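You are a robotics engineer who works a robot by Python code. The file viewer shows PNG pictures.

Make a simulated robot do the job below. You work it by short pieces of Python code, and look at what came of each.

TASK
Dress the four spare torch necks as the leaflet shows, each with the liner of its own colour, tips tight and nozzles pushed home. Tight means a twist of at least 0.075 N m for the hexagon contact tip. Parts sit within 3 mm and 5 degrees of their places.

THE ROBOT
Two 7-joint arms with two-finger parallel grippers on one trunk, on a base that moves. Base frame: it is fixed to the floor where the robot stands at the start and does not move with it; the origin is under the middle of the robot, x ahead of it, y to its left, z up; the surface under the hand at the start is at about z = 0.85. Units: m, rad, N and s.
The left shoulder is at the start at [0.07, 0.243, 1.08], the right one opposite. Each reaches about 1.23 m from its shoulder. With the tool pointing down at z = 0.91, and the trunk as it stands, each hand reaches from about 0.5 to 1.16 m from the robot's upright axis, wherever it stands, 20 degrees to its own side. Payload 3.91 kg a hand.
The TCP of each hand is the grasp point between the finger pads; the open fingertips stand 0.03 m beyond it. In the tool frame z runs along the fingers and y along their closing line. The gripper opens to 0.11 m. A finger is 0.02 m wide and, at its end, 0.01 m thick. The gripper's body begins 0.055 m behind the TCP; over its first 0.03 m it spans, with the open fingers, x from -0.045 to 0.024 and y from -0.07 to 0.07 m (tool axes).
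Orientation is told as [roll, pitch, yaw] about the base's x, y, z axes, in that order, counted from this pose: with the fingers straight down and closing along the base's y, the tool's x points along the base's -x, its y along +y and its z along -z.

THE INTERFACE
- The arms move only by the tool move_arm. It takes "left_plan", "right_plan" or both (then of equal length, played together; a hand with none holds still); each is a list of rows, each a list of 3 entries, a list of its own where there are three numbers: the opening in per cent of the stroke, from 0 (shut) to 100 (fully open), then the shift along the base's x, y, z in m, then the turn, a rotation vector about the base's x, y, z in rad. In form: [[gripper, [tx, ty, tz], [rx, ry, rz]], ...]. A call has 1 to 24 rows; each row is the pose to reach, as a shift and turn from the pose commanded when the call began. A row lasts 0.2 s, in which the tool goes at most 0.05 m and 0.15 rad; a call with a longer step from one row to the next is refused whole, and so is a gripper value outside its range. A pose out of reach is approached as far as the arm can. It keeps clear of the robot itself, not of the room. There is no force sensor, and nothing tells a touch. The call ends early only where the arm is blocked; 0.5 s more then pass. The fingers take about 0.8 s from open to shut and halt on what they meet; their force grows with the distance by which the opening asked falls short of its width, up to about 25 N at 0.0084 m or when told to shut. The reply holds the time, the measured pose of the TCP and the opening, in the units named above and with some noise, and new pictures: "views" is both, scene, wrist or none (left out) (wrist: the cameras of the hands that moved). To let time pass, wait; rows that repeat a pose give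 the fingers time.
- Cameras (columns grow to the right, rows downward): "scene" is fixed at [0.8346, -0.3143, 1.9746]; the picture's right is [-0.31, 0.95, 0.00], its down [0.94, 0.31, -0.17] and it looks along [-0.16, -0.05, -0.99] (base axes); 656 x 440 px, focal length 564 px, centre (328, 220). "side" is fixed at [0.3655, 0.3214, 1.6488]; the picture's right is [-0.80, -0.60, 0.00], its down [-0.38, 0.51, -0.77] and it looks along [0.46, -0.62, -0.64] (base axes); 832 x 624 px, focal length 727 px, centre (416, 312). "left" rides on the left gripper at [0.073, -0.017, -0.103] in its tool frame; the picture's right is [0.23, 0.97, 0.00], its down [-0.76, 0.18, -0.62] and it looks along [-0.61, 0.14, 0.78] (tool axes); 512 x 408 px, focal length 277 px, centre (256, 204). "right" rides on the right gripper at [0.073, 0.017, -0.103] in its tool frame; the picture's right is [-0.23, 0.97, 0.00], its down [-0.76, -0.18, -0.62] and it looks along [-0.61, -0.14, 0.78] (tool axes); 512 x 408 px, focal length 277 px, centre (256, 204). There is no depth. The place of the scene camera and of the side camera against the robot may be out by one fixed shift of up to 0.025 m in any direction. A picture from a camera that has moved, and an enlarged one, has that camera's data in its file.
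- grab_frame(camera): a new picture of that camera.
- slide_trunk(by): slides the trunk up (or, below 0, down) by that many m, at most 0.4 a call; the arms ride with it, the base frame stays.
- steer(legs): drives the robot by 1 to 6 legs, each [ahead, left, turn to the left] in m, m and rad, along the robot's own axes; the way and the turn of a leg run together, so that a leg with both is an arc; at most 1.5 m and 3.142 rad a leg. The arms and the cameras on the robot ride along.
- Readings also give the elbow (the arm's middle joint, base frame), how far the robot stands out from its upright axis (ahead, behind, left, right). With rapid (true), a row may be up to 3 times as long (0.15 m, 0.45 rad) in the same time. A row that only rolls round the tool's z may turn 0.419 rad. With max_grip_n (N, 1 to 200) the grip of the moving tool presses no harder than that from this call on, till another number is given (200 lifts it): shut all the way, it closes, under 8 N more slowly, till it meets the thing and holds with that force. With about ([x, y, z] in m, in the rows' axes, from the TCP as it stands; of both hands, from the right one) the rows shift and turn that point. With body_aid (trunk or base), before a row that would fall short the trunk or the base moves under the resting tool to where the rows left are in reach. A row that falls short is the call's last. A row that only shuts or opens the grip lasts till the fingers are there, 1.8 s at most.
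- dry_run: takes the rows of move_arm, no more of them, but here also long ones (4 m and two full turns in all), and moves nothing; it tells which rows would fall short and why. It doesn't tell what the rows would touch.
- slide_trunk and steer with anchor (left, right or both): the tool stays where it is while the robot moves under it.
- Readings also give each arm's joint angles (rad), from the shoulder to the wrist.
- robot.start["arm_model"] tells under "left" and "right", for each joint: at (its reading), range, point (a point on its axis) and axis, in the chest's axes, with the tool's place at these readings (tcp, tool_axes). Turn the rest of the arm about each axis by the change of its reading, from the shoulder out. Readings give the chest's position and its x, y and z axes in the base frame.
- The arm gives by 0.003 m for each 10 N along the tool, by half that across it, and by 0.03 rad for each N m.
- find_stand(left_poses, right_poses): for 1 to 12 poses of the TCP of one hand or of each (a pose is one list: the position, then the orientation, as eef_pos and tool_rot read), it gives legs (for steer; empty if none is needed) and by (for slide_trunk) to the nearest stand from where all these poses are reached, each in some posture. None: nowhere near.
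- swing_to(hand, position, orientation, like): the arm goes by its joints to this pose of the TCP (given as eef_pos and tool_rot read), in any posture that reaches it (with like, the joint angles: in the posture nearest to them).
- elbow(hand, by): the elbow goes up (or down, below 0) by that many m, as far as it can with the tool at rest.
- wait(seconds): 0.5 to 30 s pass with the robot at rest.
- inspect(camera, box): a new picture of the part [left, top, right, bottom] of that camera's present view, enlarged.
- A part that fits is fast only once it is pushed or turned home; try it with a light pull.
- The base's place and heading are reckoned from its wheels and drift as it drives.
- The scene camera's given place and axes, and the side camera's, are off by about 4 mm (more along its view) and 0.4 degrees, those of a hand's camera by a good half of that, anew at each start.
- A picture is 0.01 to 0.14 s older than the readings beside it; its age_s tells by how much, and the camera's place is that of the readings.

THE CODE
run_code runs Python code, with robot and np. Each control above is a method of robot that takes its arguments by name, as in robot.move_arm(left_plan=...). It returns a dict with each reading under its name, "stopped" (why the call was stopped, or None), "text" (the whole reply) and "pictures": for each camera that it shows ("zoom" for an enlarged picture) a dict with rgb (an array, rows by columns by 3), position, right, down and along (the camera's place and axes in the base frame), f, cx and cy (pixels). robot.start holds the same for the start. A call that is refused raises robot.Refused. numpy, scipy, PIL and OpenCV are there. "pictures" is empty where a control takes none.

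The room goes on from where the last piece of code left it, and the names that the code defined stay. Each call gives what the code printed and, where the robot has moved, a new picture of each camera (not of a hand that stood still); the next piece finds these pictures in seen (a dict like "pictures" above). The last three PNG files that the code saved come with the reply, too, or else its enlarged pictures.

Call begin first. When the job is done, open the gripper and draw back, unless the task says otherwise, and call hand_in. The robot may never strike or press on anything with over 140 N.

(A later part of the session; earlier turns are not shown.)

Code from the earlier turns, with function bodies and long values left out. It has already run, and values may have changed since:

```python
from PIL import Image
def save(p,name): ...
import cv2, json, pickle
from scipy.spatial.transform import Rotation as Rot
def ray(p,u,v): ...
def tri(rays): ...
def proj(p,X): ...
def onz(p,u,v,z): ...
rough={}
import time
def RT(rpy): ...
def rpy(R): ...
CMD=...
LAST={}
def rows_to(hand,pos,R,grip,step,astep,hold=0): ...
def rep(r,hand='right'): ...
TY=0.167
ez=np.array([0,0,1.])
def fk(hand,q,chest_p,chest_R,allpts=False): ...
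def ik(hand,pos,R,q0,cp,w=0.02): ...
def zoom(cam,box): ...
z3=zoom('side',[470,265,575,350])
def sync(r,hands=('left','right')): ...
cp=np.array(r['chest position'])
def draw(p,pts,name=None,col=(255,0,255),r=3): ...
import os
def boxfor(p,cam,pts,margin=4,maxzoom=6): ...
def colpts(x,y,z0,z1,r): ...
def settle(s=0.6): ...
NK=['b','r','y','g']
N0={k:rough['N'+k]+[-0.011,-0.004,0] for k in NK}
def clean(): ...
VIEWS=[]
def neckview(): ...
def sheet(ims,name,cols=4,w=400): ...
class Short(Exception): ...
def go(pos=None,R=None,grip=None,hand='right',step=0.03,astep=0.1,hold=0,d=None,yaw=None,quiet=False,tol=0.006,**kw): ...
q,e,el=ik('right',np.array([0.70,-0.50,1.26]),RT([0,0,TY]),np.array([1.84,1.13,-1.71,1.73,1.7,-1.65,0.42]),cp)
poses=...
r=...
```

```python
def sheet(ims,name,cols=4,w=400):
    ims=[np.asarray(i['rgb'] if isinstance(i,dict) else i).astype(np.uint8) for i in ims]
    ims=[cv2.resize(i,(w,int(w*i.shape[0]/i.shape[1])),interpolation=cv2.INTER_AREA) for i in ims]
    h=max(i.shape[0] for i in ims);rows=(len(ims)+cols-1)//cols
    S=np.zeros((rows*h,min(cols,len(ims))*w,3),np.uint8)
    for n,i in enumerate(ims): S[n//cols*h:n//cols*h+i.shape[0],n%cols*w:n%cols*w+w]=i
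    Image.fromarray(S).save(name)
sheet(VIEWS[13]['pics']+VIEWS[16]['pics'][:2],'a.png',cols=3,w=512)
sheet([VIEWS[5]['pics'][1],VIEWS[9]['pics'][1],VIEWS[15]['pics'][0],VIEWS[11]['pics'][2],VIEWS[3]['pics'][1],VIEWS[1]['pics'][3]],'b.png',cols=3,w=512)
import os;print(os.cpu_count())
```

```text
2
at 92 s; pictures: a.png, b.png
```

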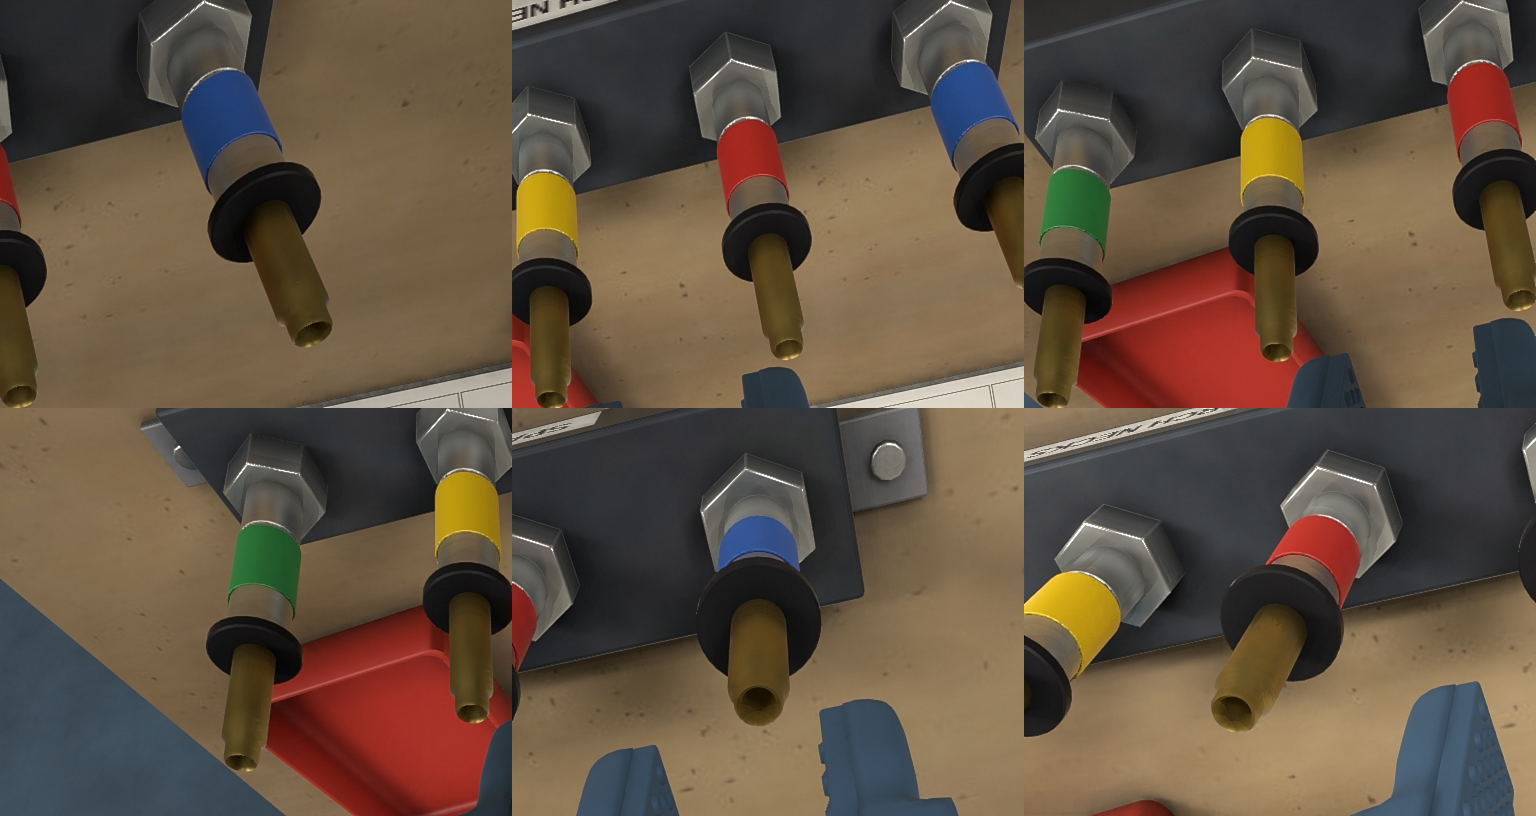

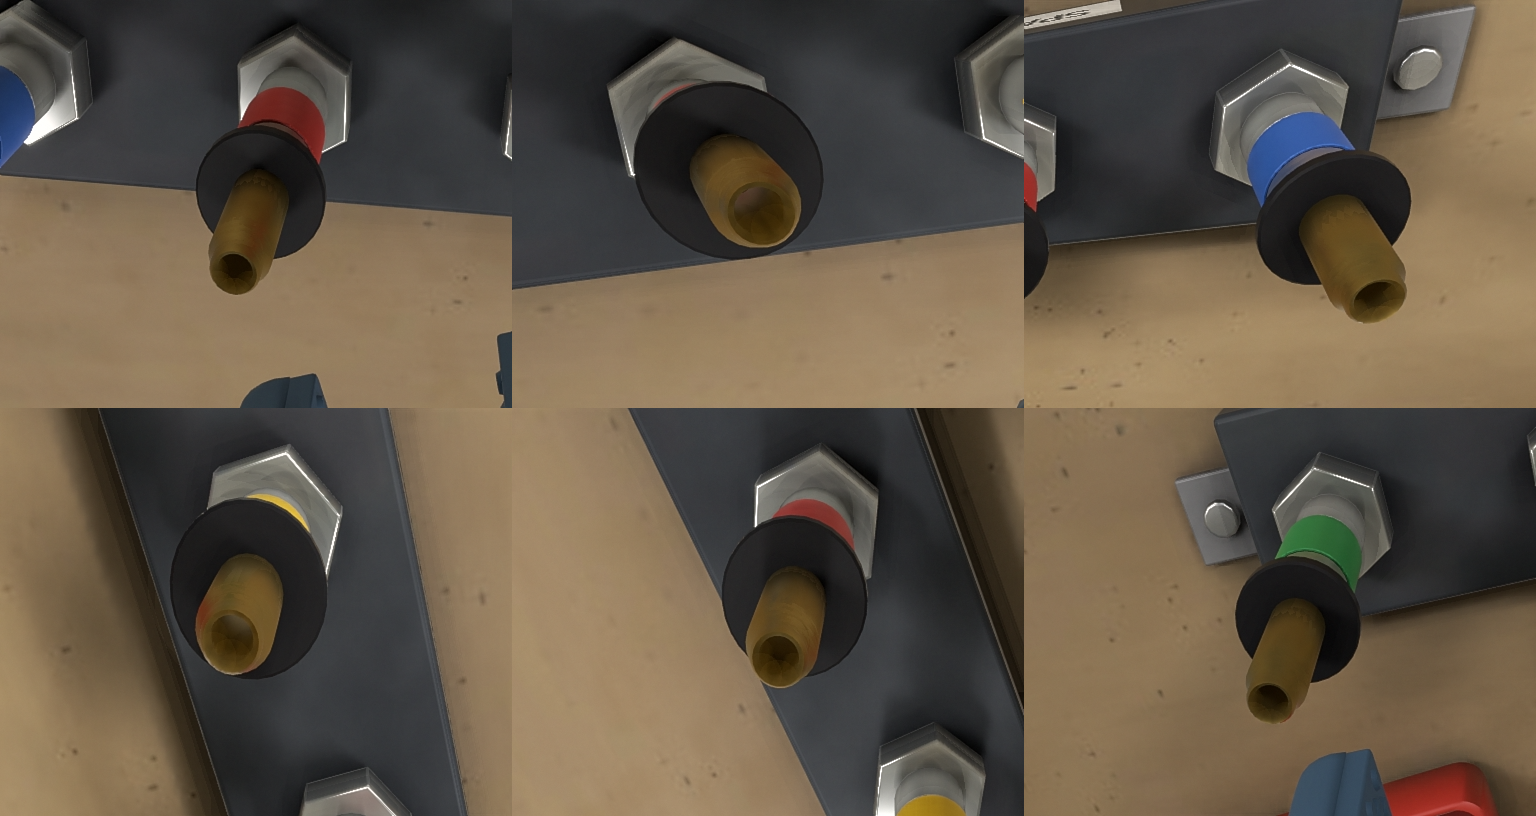

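```python
src=r'''
import numpy as np, cv2
from scipy.spatial.transform import Rotation as Rot
from scipy.optimize import least_squares
from scipy.ndimage import map_coordinates
EZ=np.array([0,0,1.])
def cam_of(p):
    R=np.array([p['right'],p['down'],p['along']],float).T
    U,_,Vt=np.linalg.svd(R)
    return np.array(p['position'],float),U@Vt
def rv(w):
    w=np.asarray(w,float);a=np.sqrt(w@w)
    if a<1e-12: return np.eye(3)
    k=w/a;K=np.array([[0,-k[2],k[1]],[k[2],0,-k[0]],[-k[1],k[0],0]])
    return np.eye(3)+np.sin(a)*K+(1-np.cos(a))*K@K
def cr(a,b): return np.array([a[1]*b[2]-a[2]*b[1],a[2]*b[0]-a[0]*b[2],a[0]*b[1]-a[1]*b[0]])
def pj(cam,p,X):
    d=(X-cam[0])@cam[1]
    return np.stack([p['cx']-0.5+p['f']*d[...,0]/d[...,2],p['cy']-0.5+p['f']*d[...,1]/d[...,2]],-1)
def frame(c,a,cp):
    u=cp-c;u=u-(u@a)*a;D=np.sqrt(u@u);u=u/D
    return u,cr(a,u),D
# prim: (kind, ...) circ:(c,a,r,t0,t1) angles from the side that faces the camera; cyl:(c,a,r0,r1,h,side); line:(P0,P1)
def pts(pr,t,cp):
    if pr[0]=='circ':
        _,c,a,r,t0,t1=pr;u,v,D=frame(c,a,cp);th=t0+(t1-t0)*t
        return c+r*(np.cos(th)[:,None]*u+np.sin(th)[:,None]*v)
    if pr[0]=='cyl':
        _,c,a,r0,r1,h,s=pr;u,v,D=frame(c,a,cp)
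        hc=(cp-c)@a;ca=np.clip((r0+(r1-r0)*hc/h)/D,-0.99,0.99);sa=np.sqrt(1-ca*ca)
        r=r0+(r1-r0)*t
        return c+(h*t)[:,None]*a+r[:,None]*(ca*u+s*sa*v)
    _,A,B=pr
    return A+t[:,None]*(B-A)
def plen(pr):
    if pr[0]=='circ': return abs(pr[5]-pr[4])*pr[3]
    if pr[0]=='cyl': return abs(pr[5])
    return np.linalg.norm(pr[2]-pr[1])
def hidden(X,cp,occ,own=None):
    hid=np.zeros(len(X),bool);d=cp-X;L=np.linalg.norm(d,axis=1);d=d/L[:,None]
    for o in occ:
        if o[0]=='cyl':
            _,c,a,r,h,nm=o
            m=-0.00025 if (own is not None and nm is not None and own.startswith(nm)) else 0.0005
            r=r+m;w=X-c;wa=w@a;da=d@a;wp=w-wa[:,None]*a;dp=d-da[:,None]*a
            A=(dp*dp).sum(1)+1e-12;B=(wp*dp).sum(1);C=(wp*wp).sum(1)-r*r;disc=B*B-A*C
            s=np.sqrt(np.maximum(disc,0));t0=(-B-s)/A;t1=(-B+s)/A
            da=np.where(abs(da)<1e-9,1e-9,da);s0=(-m-wa)/da;s1=(h+m-wa)/da
            lo=np.maximum(t0,np.minimum(s0,s1));hi=np.minimum(t1,np.maximum(s0,s1))
            hid|=(disc>0)&(hi>np.maximum(lo,0.0012))&(lo<L)
        else:
            _,c,R,half=o;w=(X-c)@R;dd=d@R;dd=np.where(abs(dd)<1e-9,1e-9,dd)
            s0=(-half-w)/dd;s1=(half-w)/dd
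            lo=np.minimum(s0,s1).max(1);hi=np.maximum(s0,s1).min(1)
            hid|=(hi>np.maximum(lo,0.0012))&(lo<L)
    return hid
def smooth(p):
    if '_s' not in p: p['_s']=cv2.GaussianBlur(np.sqrt(np.asarray(p['rgb'],np.float32)+4)*16,(0,0),0.8)
    return p['_s']
def samples(model,occ,cam,p,ds=0.0008,only=None):
    H,W=np.shape(p['rgb'])[:2];out=[]
    for nm,pr in model.items():
        if only and not only(nm): continue
        n=max(3,min(120,int(plen(pr)/ds)));t=(np.arange(n)+0.5)/n
        X=pts(pr,t,cam[0])
        if ((X-cam[0])@cam[1][:,2]).min()<0.02: continue
        u=pj(cam,p,X)
        ok=(u[:,0]>6)&(u[:,0]<W-7)&(u[:,1]>6)&(u[:,1]<H-7)
        if not ok.any(): continue
        ok&=~hidden(X,cam[0],occ,nm)
        if not ok.any(): continue
        g=pj(cam,p,pts(pr,t+1e-3,cam[0]))-u;g/=np.linalg.norm(g,axis=1)[:,None]+1e-12
        out.append((nm,t[ok],u[ok],np.stack([-g[ok,1],g[ok,0]],1)))
    return out
def samp(I,u):
    s=u.shape[:-1];u=u.reshape(-1,2).astype(np.float32)
    return np.stack([map_coordinates(I[...,c],[u[:,1],u[:,0]],order=1,mode='nearest') for c in range(3)],-1).reshape(*s,3)
def bestshift(S,p,rad):
    if not S: return np.zeros(2)
    I=cv2.GaussianBlur(smooth(p),(0,0),1.3);gx=cv2.Sobel(I,cv2.CV_32F,1,0)/8;gy=cv2.Sobel(I,cv2.CV_32F,0,1)/8
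    P=rad+2;gx=np.pad(gx,((P,P),(P,P),(0,0)));gy=np.pad(gy,((P,P),(P,P),(0,0)))
    u=np.concatenate([s[2] for s in S]);n=np.concatenate([s[3] for s in S]);k=max(1,len(u)//300);u=u[::k];n=n[::k]
    acc=np.zeros((2*rad+1,2*rad+1))
    for (x,y),(a,b) in zip(np.round(u).astype(int)+P,n):
        g=a*gx[y-rad:y+rad+1,x-rad:x+rad+1]+b*gy[y-rad:y+rad+1,x-rad:x+rad+1]
        acc+=np.minimum(np.sqrt((g*g).sum(-1)),8)
    j,i=np.unravel_index(acc.argmax(),acc.shape)
    return np.array([i-rad,j-rad],float)
def measure(S,p,w=4,shift=(0,0),thr=2.5):
    I=smooth(p);out=[];s=np.arange(-w-1,w+1.01,0.5)
    for nm,t,u,n in S:
        u=u+shift;tg=np.stack([n[:,1],-n[:,0]],1)
        pr=sum(samp(I,u[:,None]+s[None,:,None]*n[:,None]+k*tg[:,None]) for k in (-1.2,0,1.2))/3
        g=np.linalg.norm(pr[:,2:]-pr[:,:-2],axis=-1);ss=s[1:-1]
        loc=np.zeros_like(g,bool);loc[:,1:-1]=(g[:,1:-1]>=g[:,:-2])&(g[:,1:-1]>=g[:,2:])
        sc=np.where(loc,g*(1-0.4*(ss/(w+1))**2),0);j=np.clip(sc.argmax(1),1,len(ss)-2);i=np.arange(len(j))
        a,b,c=g[i,j-1],g[i,j],g[i,j+1];off=ss[j]+0.5*np.clip(0.5*(a-c)/np.minimum(a-2*b+c,-1e-6),-1,1)
        ok=sc[i,j]>thr
        if ok.any(): out.append((nm,t[ok],(u+off[:,None]*n)[ok],n[ok]))
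    return out
def resid(M,model,cam,p):
    if not M: return np.zeros(0)
    return np.concatenate([((pj(cam,p,pts(model[nm],t,cam[0]))-u)*n).sum(1) for nm,t,u,n in M])
def overlay(p,S,M=None,k=1):
    im=np.asarray(p['rgb']).astype(np.uint8)
    im=np.ascontiguousarray(cv2.resize(im,None,fx=k,fy=k,interpolation=cv2.INTER_CUBIC))
    for L,col in ((M,(0,255,0)),(S,(255,0,255))):
        for nm,t,u,n in L or []:
            for x,y in u: cv2.circle(im,(int(round((x+0.5)*k-0.5)),int(round((y+0.5)*k-0.5))),1 if k>1 else 0,col,-1) if k>1 else cv2.rectangle(im,(int(x),int(y)),(int(x)+1,int(y)+1),col,-1)
    return im
def gn(fun,x0,prior,eps,c=0.7,iters=6):
    x=np.array(x0,float);xs=np.array(x0,float)
    for it in range(iters):
        r=fun(x);J=np.stack([(fun(x+eps[i]*np.eye(len(x))[i])-r)/eps[i] for i in range(len(x))],1)
        cc=max(c,1.5*np.median(abs(r))) if it<iters-2 else c
        for _ in range(4):
            rr=r if _==0 else r+J@dx
            w=1/(1+(rr/cc)**2)/4
            Hh=J.T@(J*w[:,None])+np.diag(1/prior**2);dx=-np.linalg.solve(Hh,J.T@(w*r)+(x-xs)/prior**2)
        x=x+dx
    return x,np.linalg.inv(Hh),fun(x)
'''
open('ef.py','w').write(src)
import importlib,sys
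sys.path.insert(0,'.')
import ef;importlib.reload(ef)
def zon(p,u,v,xy):
    o,d=ray(p,u,v);x,_=tri([(o,d),(np.r_[xy[:2],0],ez)]);return x[2]
for nm,px in dict(top=(398,125),sh=(393,160),ct=(383,263),cb=(381,277),bt=(373,338),bb=(365,426),ht=(355,497),hb=(353,545)).items(): print(nm,zon(z3,*px,rough['Nb']))
# nominal mount
Es=[]
for v in VIEWS:
    c=ef.cam_of(v['full']);Rt=RT(v['r']['right_tool_rot']);Es.append(np.r_[Rt.T@(c[0]-v['r']['right_eef_pos']),Rot.from_matrix(Rt.T@c[1]).as_rotvec()])
Es=np.array(Es);print(np.median(Es,0),Es.std(0))
E0=(np.median(Es,0)[:3],Rot.from_rotvec(np.median(Es,0)[3:]).as_matrix())
```

```text
top 0.9883013182076962
sh 0.979238573919249
ct 0.9521381594483257
cb 0.9483703644678889
bt 0.9317835652801076
bb 0.9074061653898923
ht 0.8871302582099166
hb 0.8733208988897878
[ 0.0735  0.0168 -0.1022 -0.4785 -0.6019  1.7233] [0.001  0.0013 0.0006 0.001  0.0018 0.0016]
at 92 s; pictures: none, as the robot has not moved
```

```python
PI=np.pi
G=dict(zt=0.988,zs=0.980,rs=0.00535,rt=0.0042,rh=0.0033,zc=0.952,zcb=0.9485,rc=0.0124,zb1=0.932,zb0=0.907,rb=0.0095,zh1=0.887,zh0=0.873,Rh=0.0148,ah=TY)
for k in NK: G['x'+k]=N0[k][0];G['y'+k]=N0[k][1]
def neckmodel(G,ks=NK):
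    m={};occ=[]
    for k in ks:
        P=lambda z:np.array([G['x'+k],G['y'+k],z]);n='N'+k+'.'
        m[n+'hole']=('circ',P(G['zt']),ez,G['rh'],-PI,PI)
        m[n+'top']=('circ',P(G['zt']),ez,G['rt'],0.55*PI,1.45*PI)
        m[n+'cfar']=('circ',P(G['zc']),ez,G['rc'],0.52*PI,1.48*PI)
        m[n+'cnear']=('circ',P(G['zcb']),ez,G['rc'],-0.48*PI,0.48*PI)
        m[n+'b1']=('circ',P(G['zb1']),ez,G['rb'],-0.4*PI,0.4*PI)
        m[n+'b0']=('circ',P(G['zb0']),ez,G['rb'],-0.42*PI,0.42*PI)
        m[n+'sb']=('circ',P(G['zc']),ez,G['rs'],-0.45*PI,0.45*PI)
        for s in (-1,1):
            m[n+'stem%d'%s]=('cyl',P(G['zc']+0.001),ez,G['rs'],G['rs'],0.025,s)
            m[n+'band%d'%s]=('cyl',P(G['zb0']+0.001),ez,G['rb'],G['rb'],0.022,s)
        for j in range(6):
            a0=G['ah']+j*PI/3;A=G['Rh']*np.array([np.cos(a0),np.sin(a0),0]);B=G['Rh']*np.array([np.cos(a0+PI/3),np.sin(a0+PI/3),0])
            A,B=A+0.12*(B-A),B+0.12*(A-B)
            m[n+'hb%d'%j]=('line',P(G['zh0'])+A,P(G['zh0'])+B);m[n+'ht%d'%j]=('line',P(G['zh1'])+A,P(G['zh1'])+B)
        occ+=[('cyl',P(G['zc']),ez,G['rs'],G['zs']-G['zc'],n),('cyl',P(G['zs']),ez,G['rt'],G['zt']-G['zs'],n),('cyl',P(G['zcb']),ez,G['rc']+0.0005,G['zc']-G['zcb'],n+'b'),('cyl',P(G['zb0']),ez,G['rb'],G['zcb']-G['zb0'],n),('cyl',P(G['zh1']),ez,0.008,G['zb0']-G['zh1'],n)]
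        occ[-3]=('cyl',P(G['zcb']),ez,G['rc'],G['zc']-G['zcb'],n)
    return m,occ
def hexfilter(m,cp_):
    def f(nm):
        t=nm.split('.')[1]
        if t[:2] in('hb','ht'):
            _,A,B=m[nm];nrm=np.cross(B-A,ez);nrm/=np.linalg.norm(nrm);d=cp_-A;s=nrm@d/np.linalg.norm(d)
            return s>0.08 if t[:2]=='hb' else s<-0.03
        return True
    return f
def tool_of(cam,E):
    R=cam[1]@E[1].T;return cam[0]-R@E[0],R
def cam_from(tool,E): return tool[0]+tool[1]@E[0],tool[1]@E[1]
def fingerocc(tool,w,m=0.004):
    p,R=tool;o=[]
    for s in(-1,1):
        o.append(('box',p+R@np.array([0,s*(w/2+0.005),0.015]),R,np.array([0.01+m,0.005+m,0.015+m])))
        o.append(('box',p+R@np.array([0,s*(w/2+0.008),-0.025]),R,np.array([0.011+m,0.008+m,0.035+m])))
    o.append(('box',p+R@np.array([-0.01,0,-0.07]),R,np.array([0.036,0.1,0.017])))
    return o
def mount(dE): return E0[0]+dE[:3],ef.rv(dE[3:])@E0[1]
def vtool(v,dv):
    t=v['tool0'];return t[0]+dv[:3],ef.rv(dv[3:])@t[1]
for v in VIEWS:
    v['tool0']=tool_of(ef.cam_of(v['pics'][0]),E0);v['dv']=np.zeros(6)
    print(np.round(1e3*(v['tool0'][0]-v['r']['right_eef_pos']),1),np.round(1e3*(v['tool0'][0]-v['cmd'][0]),1),max(np.abs(p['position']-v['full']['position']).max() for p in v['pics']))
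dE=np.zeros(6)
def remeasure(views,rad,w):
    m,occ=neckmodel(G);E=mount(dE)
    for v in views:
        t=vtool(v,v['dv']);cam=cam_from(t,E);oc=occ+fingerocc(t,v['r']['right_gripper_width']);v['M']=[];v['S']=[]
        for p in v['pics']:
            S=ef.samples(m,oc,cam,p,0.0012,hexfilter(m,cam[0]))
            sh=ef.bestshift(S,p,rad) if rad else np.zeros(2)
            v['M'].append(ef.measure(S,p,w,sh));v['S'].append(S)
t0=time.time();remeasure(VIEWS,40,6);print(time.time()-t0)
sheet([ef.overlay(VIEWS[i]['pics'][j],VIEWS[i]['S'][j],VIEWS[i]['M'][j]) for i,j in((13,0),(13,2),(16,0),(5,1),(11,1),(1,3))],'a.png',3,512)
```

```text
[ 0.4 -0.6 -0.2] [ 0.9 -1.6  0.2] 0.0
[ 1.5  0.6 -0.8] [ 0.8  0.4 -0.7] 0.0
[3.3 0.8 1.1] [1.9 0.9 1.4] 0.0
[ 1.6 -0.6  1.5] [ 0.7 -0.4 -0.2] 0.0
[ 1.4 -0.7  0.4] [ 1.   1.2 -0.6] 0.0
[-0.4  1.3  0.1] [ 9.9 -9.1  0.2] 0.0
[ 0.2  1.5 -0.1] [10.8 -9.  -0.3] 0.0
[0.  0.6 1. ] [22.7 -8.   3.9] 0.0
[ 0.7 -0.2  1.2] [-5.7 -8.8 -6. ] 0.0
[-0.1  0.3  0.5] [-6.6 -8.6 -6.4] 0.0
[ 1.2  1.1 -0.3] [ 0.5  1.2 -1.4] 0.0
[2.4 1.  0.2] [1.4 0.4 0.8] 0.0
[ 1.7  0.1 -0.9] [ 1.1  0.1 -0.7] 0.0
[-0.   0.9 -0.4] [-0.1  0.9  0.6] 0.0
[-0.2  0.9 -0.2] [-0.4  0.9  0. ] 0.0
[ 1.3 -0.2  0.6] [ 1.4  0.4 -0.2] 0.0
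[ 1.4 -1.4 -0.9] [ 1.1 -1.7 -0.6] 0.0
10.597123384475708
at 92 s; pictures: a.png
```

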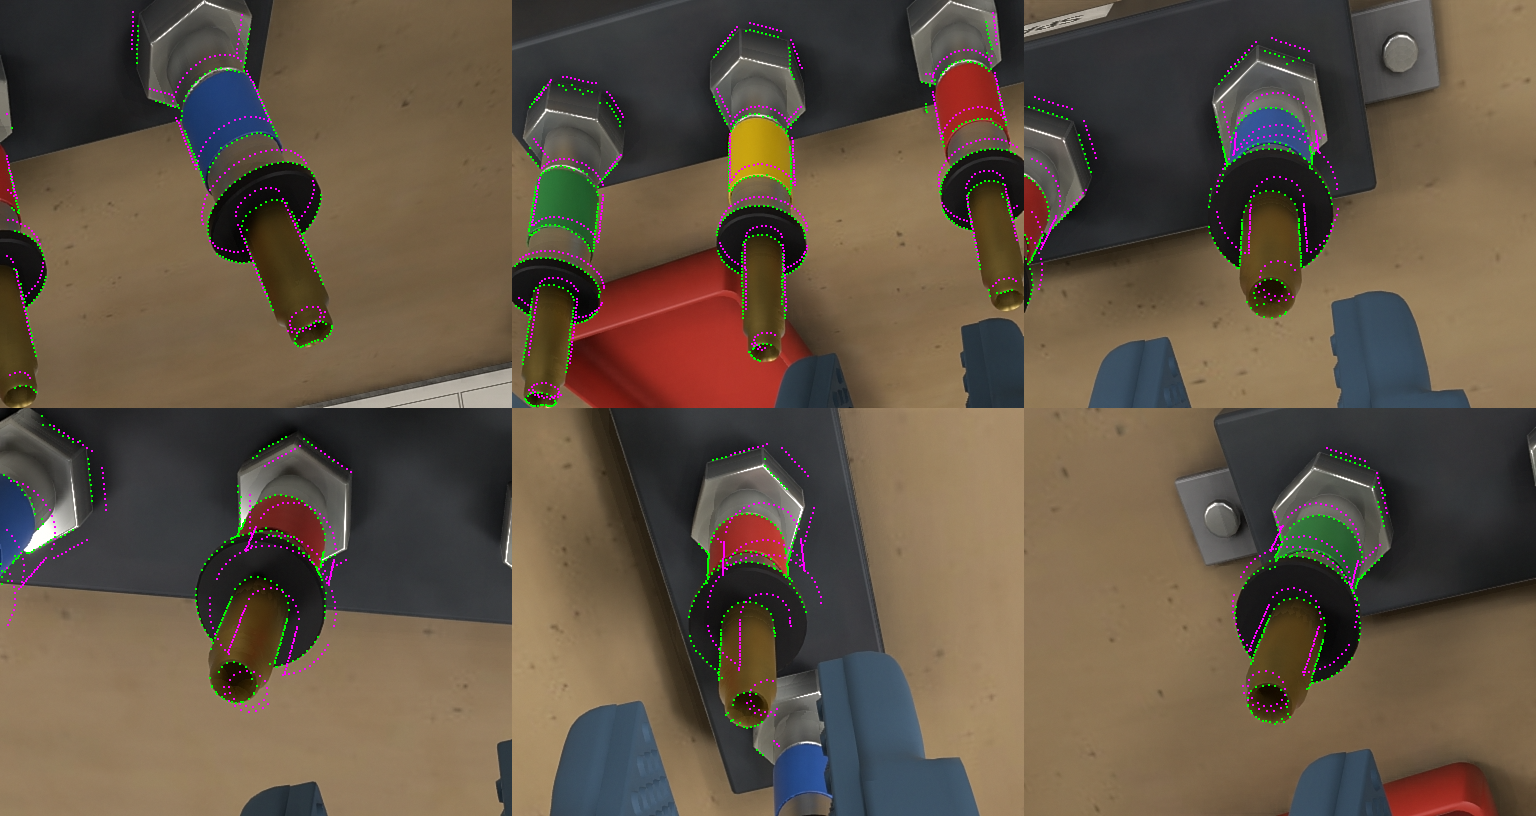

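```python
def pose_diff(a,b): return np.r_[a[0]-b[0],Rot.from_matrix(a[1]@b[1].T).as_rotvec()]
for v in VIEWS:
    v['prior']=0.5*pose_diff((np.array(v['r']['right_eef_pos']),RT(v['r']['right_tool_rot'])),v['tool0'])
SIGV=np.array([0.0007]*3+[0.002]*3)
def vres(v,m,E,dv):
    cam=cam_from(vtool(v,dv),E)
    return np.concatenate([ef.resid(M,m,cam,p) for M,p in zip(v['M'],v['pics'])])
def BA(views,G,modelfun,keys,c=1.0,iters=2,fixE=False):
    global dE
    nG=len(keys);n=nG+6+6*len(views)
    for it in range(iters):
        m0=modelfun(G)[0];ms=[]
        for k in keys:
            G2=dict(G);G2[k]+=1e-5;ms.append(modelfun(G2)[0])
        E=mount(dE);Js=[];rs=[]
        for v in views:
            r=vres(v,m0,E,v['dv'])
            J=[(vres(v,m,E,v['dv'])-r)/1e-5 for m in ms]+[(vres(v,m0,mount(dE+1e-5*np.eye(6)[i]),v['dv'])-r)/1e-5 for i in range(6)]+[(vres(v,m0,E,v['dv']+1e-5*np.eye(6)[i])-r)/1e-5 for i in range(6)]
            Js.append(np.array(J).T);rs.append(r)
        dx=np.zeros(n)
        for inner in range(12):
            H=np.zeros((n,n));g=np.zeros(n);allr=[]
            idxs=[np.r_[np.arange(nG+6),nG+6+6*i+np.arange(6)] for i in range(len(views))]
            cur=[r+J@dx[ix] for r,J,ix in zip(rs,Js,idxs)]
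            cc=max(c,1.5*np.median(abs(np.concatenate(cur))))
            for v,r,J,ix,rr in zip(views,rs,Js,idxs,cur):
                w=1/(1+(rr/cc)**2)**(2 if inner>5 else 1)/9
                H[np.ix_(ix,ix)]+=J.T@(J*w[:,None]);g[ix]+=J.T@(w*r)
                H[ix[-6:],ix[-6:]]+=1/SIGV**2;g[ix[-6:]]+=(v['dv']-v['prior'])/SIGV**2
            H[np.arange(nG),np.arange(nG)]+=1/0.02**2
            sE=np.array([0.004]*3+[0.006]*3) if not fixE else np.ones(6)*1e-7
            ii=np.arange(nG,nG+6);H[ii,ii]+=1/sE**2;g[ii]+=(0 if fixE else dE/sE**2)
            dx=-np.linalg.solve(H,g)
        for i,k in enumerate(keys): G[k]+=dx[i]
        dE=dE+dx[nG:nG+6]
        for i,v in enumerate(views): v['dv']=v['dv']+dx[nG+6+6*i:nG+12+6*i]
        print('median res',np.median(abs(np.concatenate(cur))),len(np.concatenate(cur)))
    return np.sqrt(np.diag(np.linalg.inv(H)))
t0=time.time()
sd=BA(VIEWS,G,neckmodel,list(G),iters=1)
remeasure(VIEWS,0,4);sd=BA(VIEWS,G,neckmodel,list(G),iters=1,c=0.7)
remeasure(VIEWS,0,2.5);sd=BA(VIEWS,G,neckmodel,list(G),iters=1,c=0.6)
print(time.time()-t0)
print({k:round(v,5) for k,v in G.items()});print('dE',dE*1e3,sd[len(G):len(G)+6]*1e3)
m,_=neckmodel(G)
for v in VIEWS:
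    t=vtool(v,v['dv']);print(np.round(1e3*(v['dv']-v['prior']),2),np.round(1e3*pose_diff(t,v['cmd']),2),np.round(np.median(abs(vres(v,m,mount(dE),v['dv']))),2))
remeasure(VIEWS,0,2.5)
sheet([ef.overlay(VIEWS[i]['pics'][j],VIEWS[i]['S'][j]) for i,j in((13,0),(13,2),(16,0),(5,1),(11,1),(1,3))],'a.png',3,512)
```

```text
median res 0.35945087826135325 16071
median res 0.2866887941413975 15571
median res 0.2757296681023645 15455
16.249141216278076
{'zt': np.float64(0.98975), 'zs': np.float64(0.98), 'rs': np.float64(0.0055), 'rt': np.float64(0.00418), 'rh': np.float64(0.00293), 'zc': np.float64(0.95472), 'zcb': np.float64(0.95114), 'rc': np.float64(0.01233), 'zb1': np.float64(0.93667), 'zb0': np.float64(0.91221), 'rb': np.float64(0.00917), 'zh1': np.float64(0.89116), 'zh0': np.float64(0.87753), 'Rh': np.float64(0.01501), 'ah': np.float64(0.16005), 'xb': np.float64(0.75183), 'yb': np.float64(-0.47605), 'xr': np.float64(0.76205), 'yr': np.float64(-0.53914), 'xy': np.float64(0.77226), 'yy': np.float64(-0.60223), 'xg': np.float64(0.78247), 'yg': np.float64(-0.66534)}
dE [-1.9298 -0.4261  3.9806 -0.6671 -0.8872 -3.051 ] [0.41   0.2693 1.0386 0.5605 0.5972 2.0714]
[-0.49 -0.03  0.32 -0.48  0.33 -0.37] [ 0.22 -1.32  0.62 -3.15  3.12  1.75] 0.3
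[-0.27 -0.42  0.31  0.25  0.2   0.31] [-0.24 -0.34  0.03 -2.71  2.78  1.91] 0.24
[-0.27  0.17 -0.53 -0.22  0.48  0.02] [-0.03  0.67  0.32  2.09  0.6  -1.33] 0.28
[ 0.2   0.11  0.19  0.52 -1.09  0.22] [ 0.1  -0.   -0.77  1.78  6.41 -3.33] 0.22
[-0.64 -0.26  0.24  0.41  0.14  0.62] [-0.34  1.29 -0.56  3.02  3.08 -1.96] 0.31
[ 0.31 -0.43  0.19 -0.61 -0.66 -0.04] [  10.4   -10.2     0.36    9.56   -8.21 2707.02] 0.32
[-0.05 -0.78  0.32 -1.05 -0.25 -0.39] [  10.66  -10.51    0.04   18.05   -1.98 2710.95] 0.28
[-0.43  0.45  0.09 -0.33  0.26 -0.33] [   22.27    -7.83     3.46  1048.32   336.04 -2786.88] 0.25
[ 0.23  0.2  -0.19 -0.4  -0.4  -0.4 ] [   -5.82    -8.51    -6.78   280.93   603.74 -2860.94] 0.24
[ 0.65  0.09  0.14  0.02 -0.79 -0.22] [   -5.92    -8.64    -6.53   562.64 -1080.13 -2672.33] 0.27
[0.1  0.53 0.2  0.18 0.35 1.27] [ 0.01  1.21 -1.03 -2.78 -2.66  1.39] 0.23
[ 0.22 -0.02 -0.4  -0.16 -0.77 -0.35] [ 0.43 -0.1   0.28  5.83 -1.27  0.01] 0.26
[-0.07 -0.08 -0.06  0.3  -0.03 -0.1 ] [ 0.19 -0.03 -0.29  0.21  1.46 -4.06] 0.22
[ 0.32  0.11 -0.8  -0.03 -1.07  0.73] [ 0.21  0.54  0.01  4.21 -0.04 -0.97] 0.33
[-0.02 -0.22 -0.69 -0.88 -0.3  -0.16] [-0.32  0.23 -0.57 -1.88 -4.23  3.64] 0.22
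[-0.17  0.32  0.4  -0.23 -0.25  0.11] [ 0.59  0.81 -0.09  0.55 -1.63  3.18] 0.26
[ 0.37  0.25  0.29 -0.93 -0.38 -0.53] [ 0.79 -0.76  0.13 -4.73  1.35 -0.4 ] 0.34
at 92 s; pictures: a.png
```

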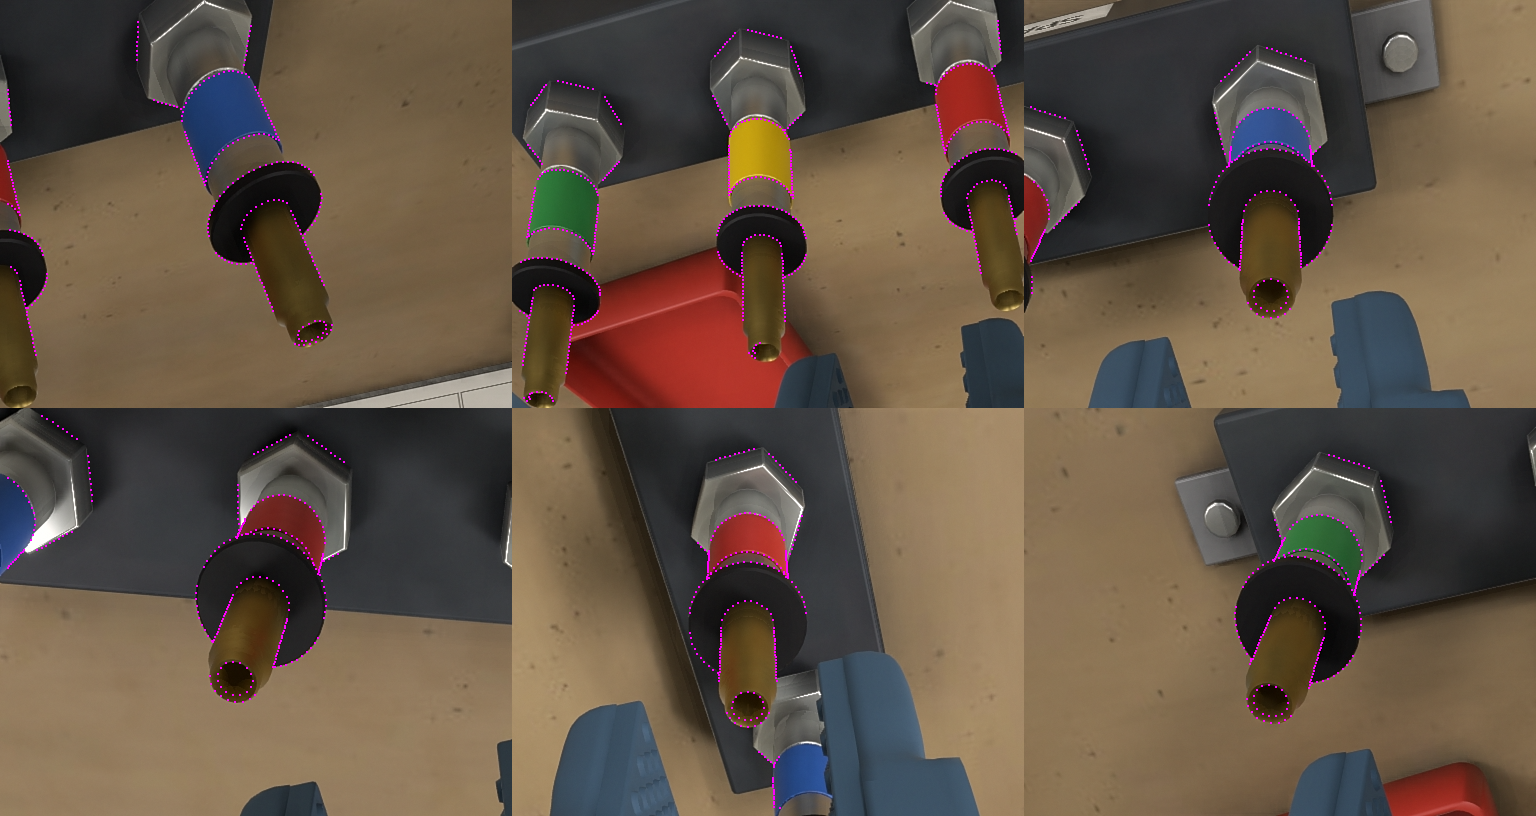

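```python
clean()
TY=0.160
ex=np.array([np.cos(TY),np.sin(TY),0]);ey=np.array([-np.sin(TY),np.cos(TY),0])
PARTS=[k for k in rough if k[0] in 'lidtn' and not k.startswith('tray')]
P0={k:rough[k]+[-0.009,-0.004,0.002] for k in PARTS}
RAD=dict(l=0.006,i=0.013,d=0.011,t=0.01,n=0.017)
def truepic(p,tool=None):
    t=tool or tool_of(ef.cam_of(p),E0);c=cam_from(t,mount(dE));q=dict(p);q['position']=c[0];q['right'],q['down'],q['along']=c[1].T;return q
def newview(tag,s=1.0):
    r=settle(s);p=robot.grab_frame(camera='right')['pictures']['right']
    v=dict(cam='right',full=p,pics=[],keys=[],r={k:r[k] for k in r if k!='pictures'},cmd=[np.copy(c) for c in CMD['right']],tag=tag)
    v['tool0']=tool_of(ef.cam_of(p),E0);v['prior']=0.5*pose_diff((np.array(r['right_eef_pos']),RT(r['right_tool_rot'])),v['tool0']);v['dv']=v['prior'].copy()
    return v
def trayview(keys=None,s=1.0,maxd=0.36):
    v=newview('tray',s);t=vtool(v,v['dv']);tp=truepic(v['full'],t);oc=fingerocc(t,v['r']['right_gripper_width'],0.0)
    for k in keys or PARTS:
        X=P0[k];zb=0.853 if k[0]!='l' else 0.88
        u=proj(tp,X)
        if not(5<u[0]<507 and 5<u[1]<300) or np.linalg.norm(X-tp['position'])>maxd: continue
        if ef.hidden(np.array([X,[X[0],X[1],zb]]),tp['position'],oc).all(): continue
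        b=boxfor(tp,'right',colpts(X[0],X[1],zb,X[2],RAD[k[0]]))
        if b: v['pics'].append(zoom('right',b));v['keys'].append(k)
    return v
TV=[]
go([0.70,-0.35,1.07],yaw=TY,quiet=True,grip=0)
poses=[([0.66,-0.22,1.0],[0,0,TY]),([0.64,-0.09,1.0],[0,0,TY]),([0.75,-0.20,1.0],[0,0,TY]),([0.73,-0.06,1.0],[0,0,TY]),([0.80,-0.09,1.01],[0,-0.25,TY]),([0.81,-0.2,1.01],[0,-0.25,TY]),([0.79,-0.2,1.01],[0,0,1.7]),([0.68,-0.22,1.01],[0,0,1.7]),([0.77,-0.08,1.01],[0,0,0.2]),([0.78,-0.07,1.01],[0,0,-1.2]),([0.67,-0.10,1.01],[0,0,-1.2])]
for P,a in poses:
    go(P,RT(a),quiet=True);v=trayview();TV.append(v);rep(v['r']);print(v['keys'])
go([0.68,-0.15,1.03],yaw=TY)
sheet([draw(truepic(v['full']),list(P0.values())) for v in TV],'a.png')
clean()
```

```text
t 96.5 right pos [0.6613, -0.2196, 1.0004] err mm [1.3 0.4 0.4] rot [0.002, 0.001, 0.158] w 0.0 q [1.536, 0.949, -1.613, 2.101, 1.511, -1.515, 0.997]
['i1', 'i3', 'i4', 'd2', 'd3', 'd4', 't2', 't3', 't4', 'nc1', 'nc2', 'ng1', 'ng2']
t 99.1 right pos [0.6402, -0.0893, 0.9998] err mm [ 0.2  0.7 -0.2] rot [0.002, 0.001, 0.158] w 0.0 q [1.567, 0.724, -1.639, 2.108, 1.524, -1.508, 1.227]
['i1', 'i2', 'i4', 'd1', 't1', 't2', 't4', 'nc1', 'nc2', 'ng1']
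t 102.5 right pos [0.751, -0.1993, 1.0009] err mm [1.  0.7 0.9] rot [0.002, 0.001, 0.158] w 0.0 q [1.55, 0.829, -1.618, 1.885, 1.531, -1.51, 0.899]
['lb', 'lg', 'lr', 'i2', 'i3', 'd1', 'd2', 'd3', 'd4', 't1', 't2', 't3', 't4', 'nc1', 'ng2']
t 105.1 right pos [0.7298, -0.0596, 1.0002] err mm [-0.2  0.4  0.2] rot [0.002, 0.001, 0.158] w 0.0 q [1.543, 0.618, -1.614, 1.881, 1.524, -1.515, 1.107]
['ly', 'lb', 'lr', 'i2', 'i3', 'i4', 'd1', 'd2', 'd3', 'd4', 't1', 't2', 't3', 't4', 'ng1', 'ng2']
t 107.1 right pos [0.7995, -0.0887, 1.0098] err mm [-0.5  1.3 -0.2] rot [-0.001, -0.248, 0.158] w 0.0 q [1.576, 0.663, -1.627, 1.847, 1.337, -1.389, 1.051]
['ly', 'lb', 'lg', 'lr', 'i2', 'i3', 'd1', 'd3', 'ng2']
t 109.2 right pos [0.8087, -0.1982, 1.0101] err mm [-1.3  1.8  0.1] rot [-0.001, -0.248, 0.158] w 0.0 q [1.573, 0.827, -1.62, 1.859, 1.356, -1.363, 0.899]
['ly', 'lb', 'lg', 'i2', 'i3', 'd1', 'd3', 'ng2']
t 113.9 right pos [0.7897, -0.199, 1.0094] err mm [-0.3  1.  -0.6] rot [0.003, 0.001, 1.699] w 0.0 q [1.587, 0.785, -1.644, 1.785, 1.56, -1.504, -0.698]
['ly', 'lb', 'i2', 'i3', 'i4', 'd1', 'd2', 'd4', 't1', 't2', 't3', 't4', 'nc1', 'nc2', 'ng1']
t 116.2 right pos [0.6809, -0.2203, 1.0105] err mm [ 0.9 -0.3  0.5] rot [0.003, 0.001, 1.699] w 0.0 q [1.578, 0.932, -1.639, 2.058, 1.538, -1.511, -0.571]
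['lb', 'lg', 'i1', 'i2', 'i3', 'd1', 'd2', 'd3', 't1', 't2', 'nc1', 'nc2', 'ng2']
t 121.4 right pos [0.7704, -0.0785, 1.0095] err mm [ 0.4  1.5 -0.5] rot [-0.004, 0.002, 0.208] w 0.0 q [1.56, 0.62, -1.621, 1.792, 1.541, -1.517, 0.969]
['ly', 'lb', 'lr', 'i2', 'i3', 'd1', 'd2', 'd3', 'd4', 't1', 't2', 't3', 't4', 'ng2']
t 125.6 right pos [0.7797, -0.0708, 1.0101] err mm [-0.3 -0.8  0.1] rot [0.0, -0.003, -1.199] w 0.0 q [1.553, 0.597, -1.609, 1.763, 1.539, -1.524, 2.367]
['lb', 'lg', 'lr', 'i4', 'd2', 'd3', 'd4', 't2', 't3', 't4', 'nc1', 'nc2', 'ng1', 'ng2']
t 127.9 right pos [0.6706, -0.099, 1.0107] err mm [0.6 1.  0.7] rot [0.0, -0.003, -1.199] w 0.0 q [1.529, 0.73, -1.6, 2.046, 1.51, -1.532, 2.517]
['lb', 'i2', 'i3', 'i4', 'd1', 'd2', 'd3', 'd4', 't1', 't2', 't3', 't4', 'nc2', 'ng2']
t 131.0 right pos [0.6804, -0.1512, 1.0302] err mm [ 0.4 -1.2  0.2] rot [-0.004, 0.003, 0.156] w 0.0 q [1.569, 0.813, -1.604, 2.044, 1.546, -1.539, 1.073]
at 131 s; pictures: scene, right, side, a.png
```

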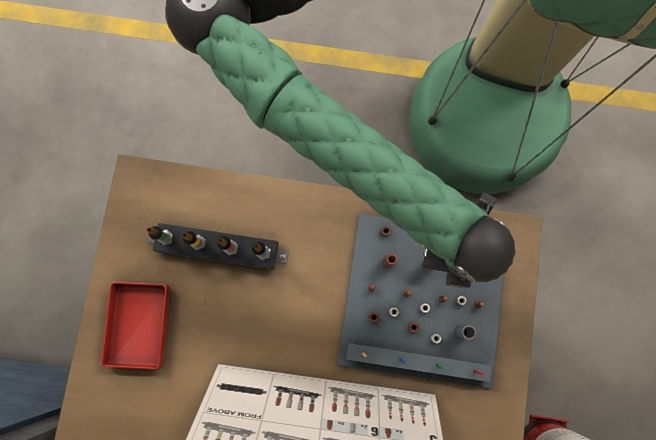

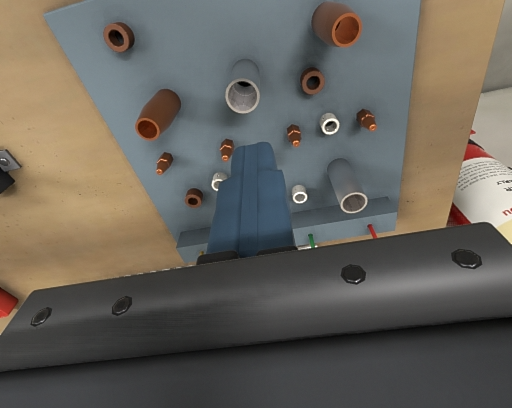

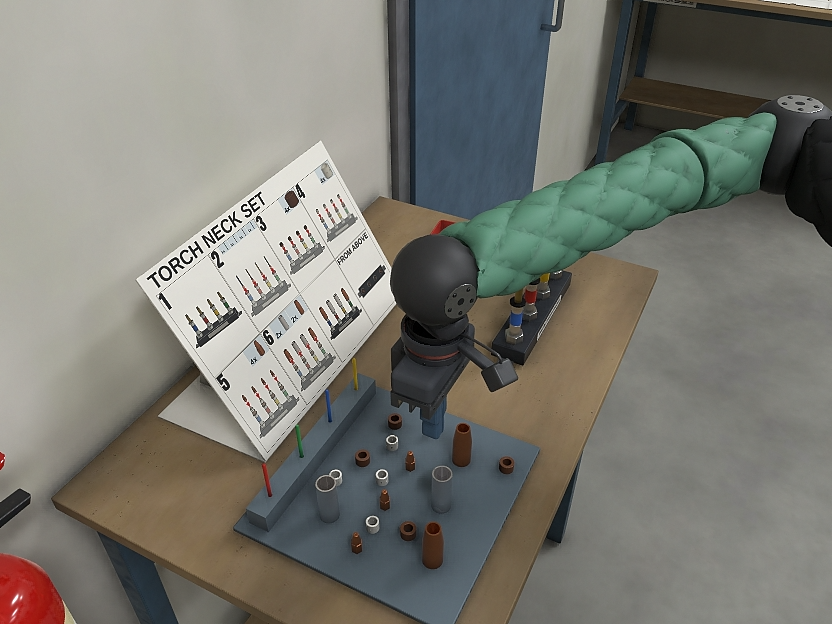

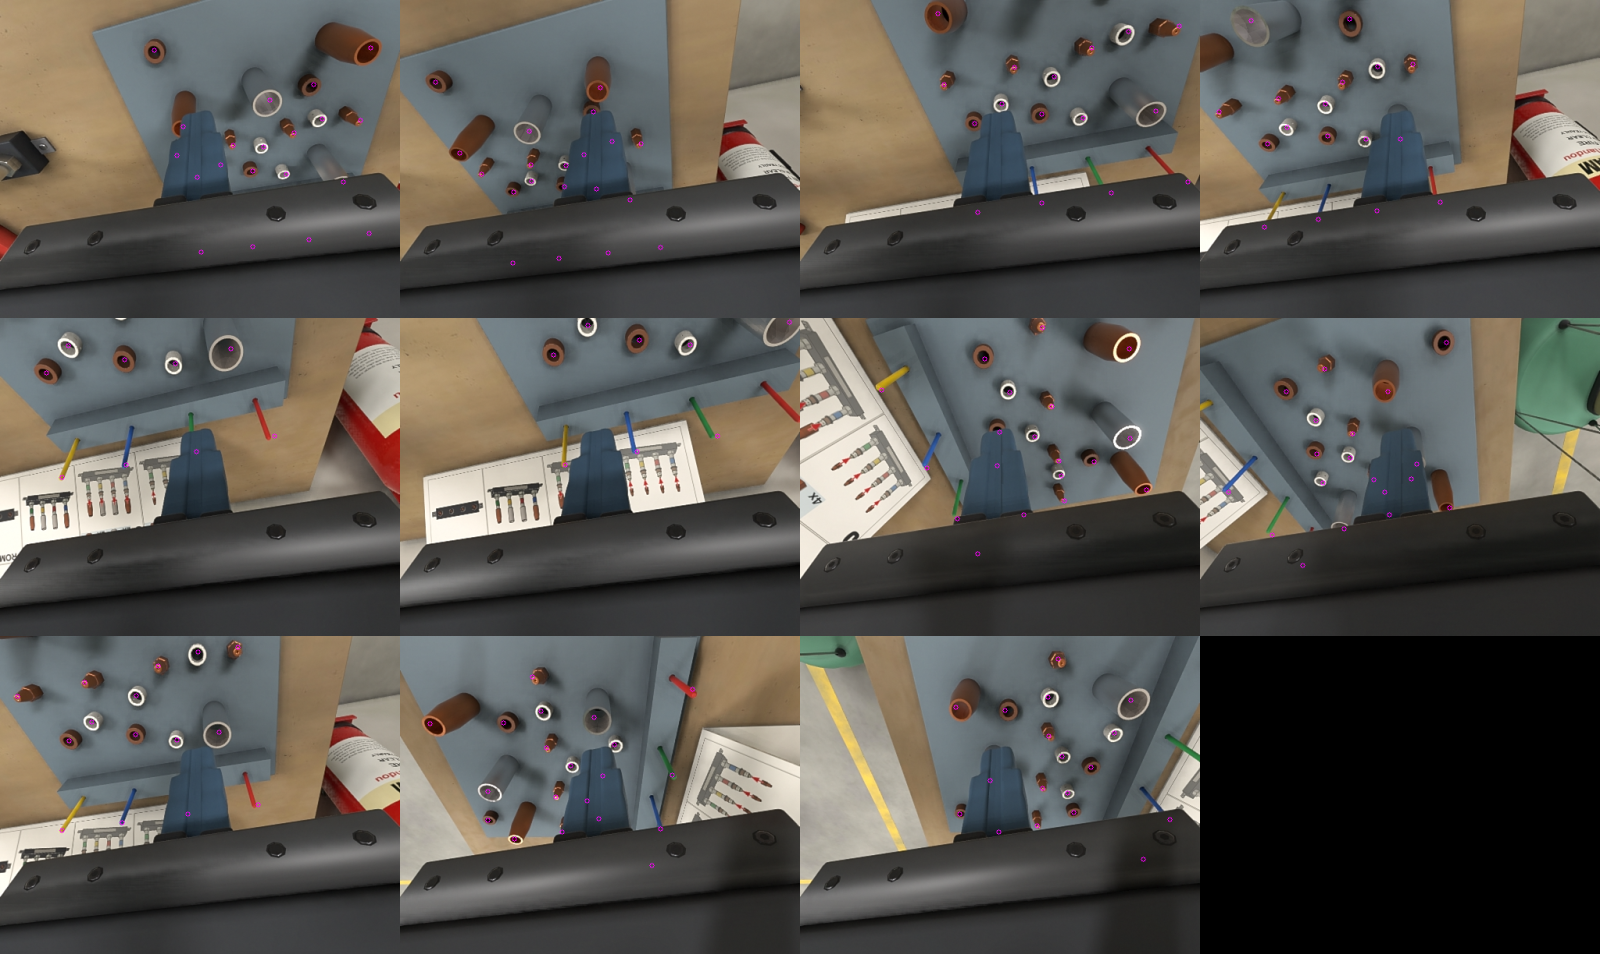

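```python
def gp(i,k): return TV[i]['pics'][TV[i]['keys'].index(k)]
sheet([gp(2,'t4'),gp(8,'t1'),gp(10,'t4'),gp(2,'d4'),gp(4,'d1'),gp(5,'i3'),gp(0,'i4'),gp(0,'nc2'),gp(0,'ng1'),gp(4,'lr'),gp(6,'ly'),gp(9,'lr')],'a.png',3,512)
sheet([zoom('side',[300,465,360,530]),zoom('side',[340,510,450,575]),zoom('side',[245,420,325,505]),zoom('side',[440,415,520,480])],'b.png',2,832)
clean()
```

```text
at 131 s; pictures: a.png, b.png
```

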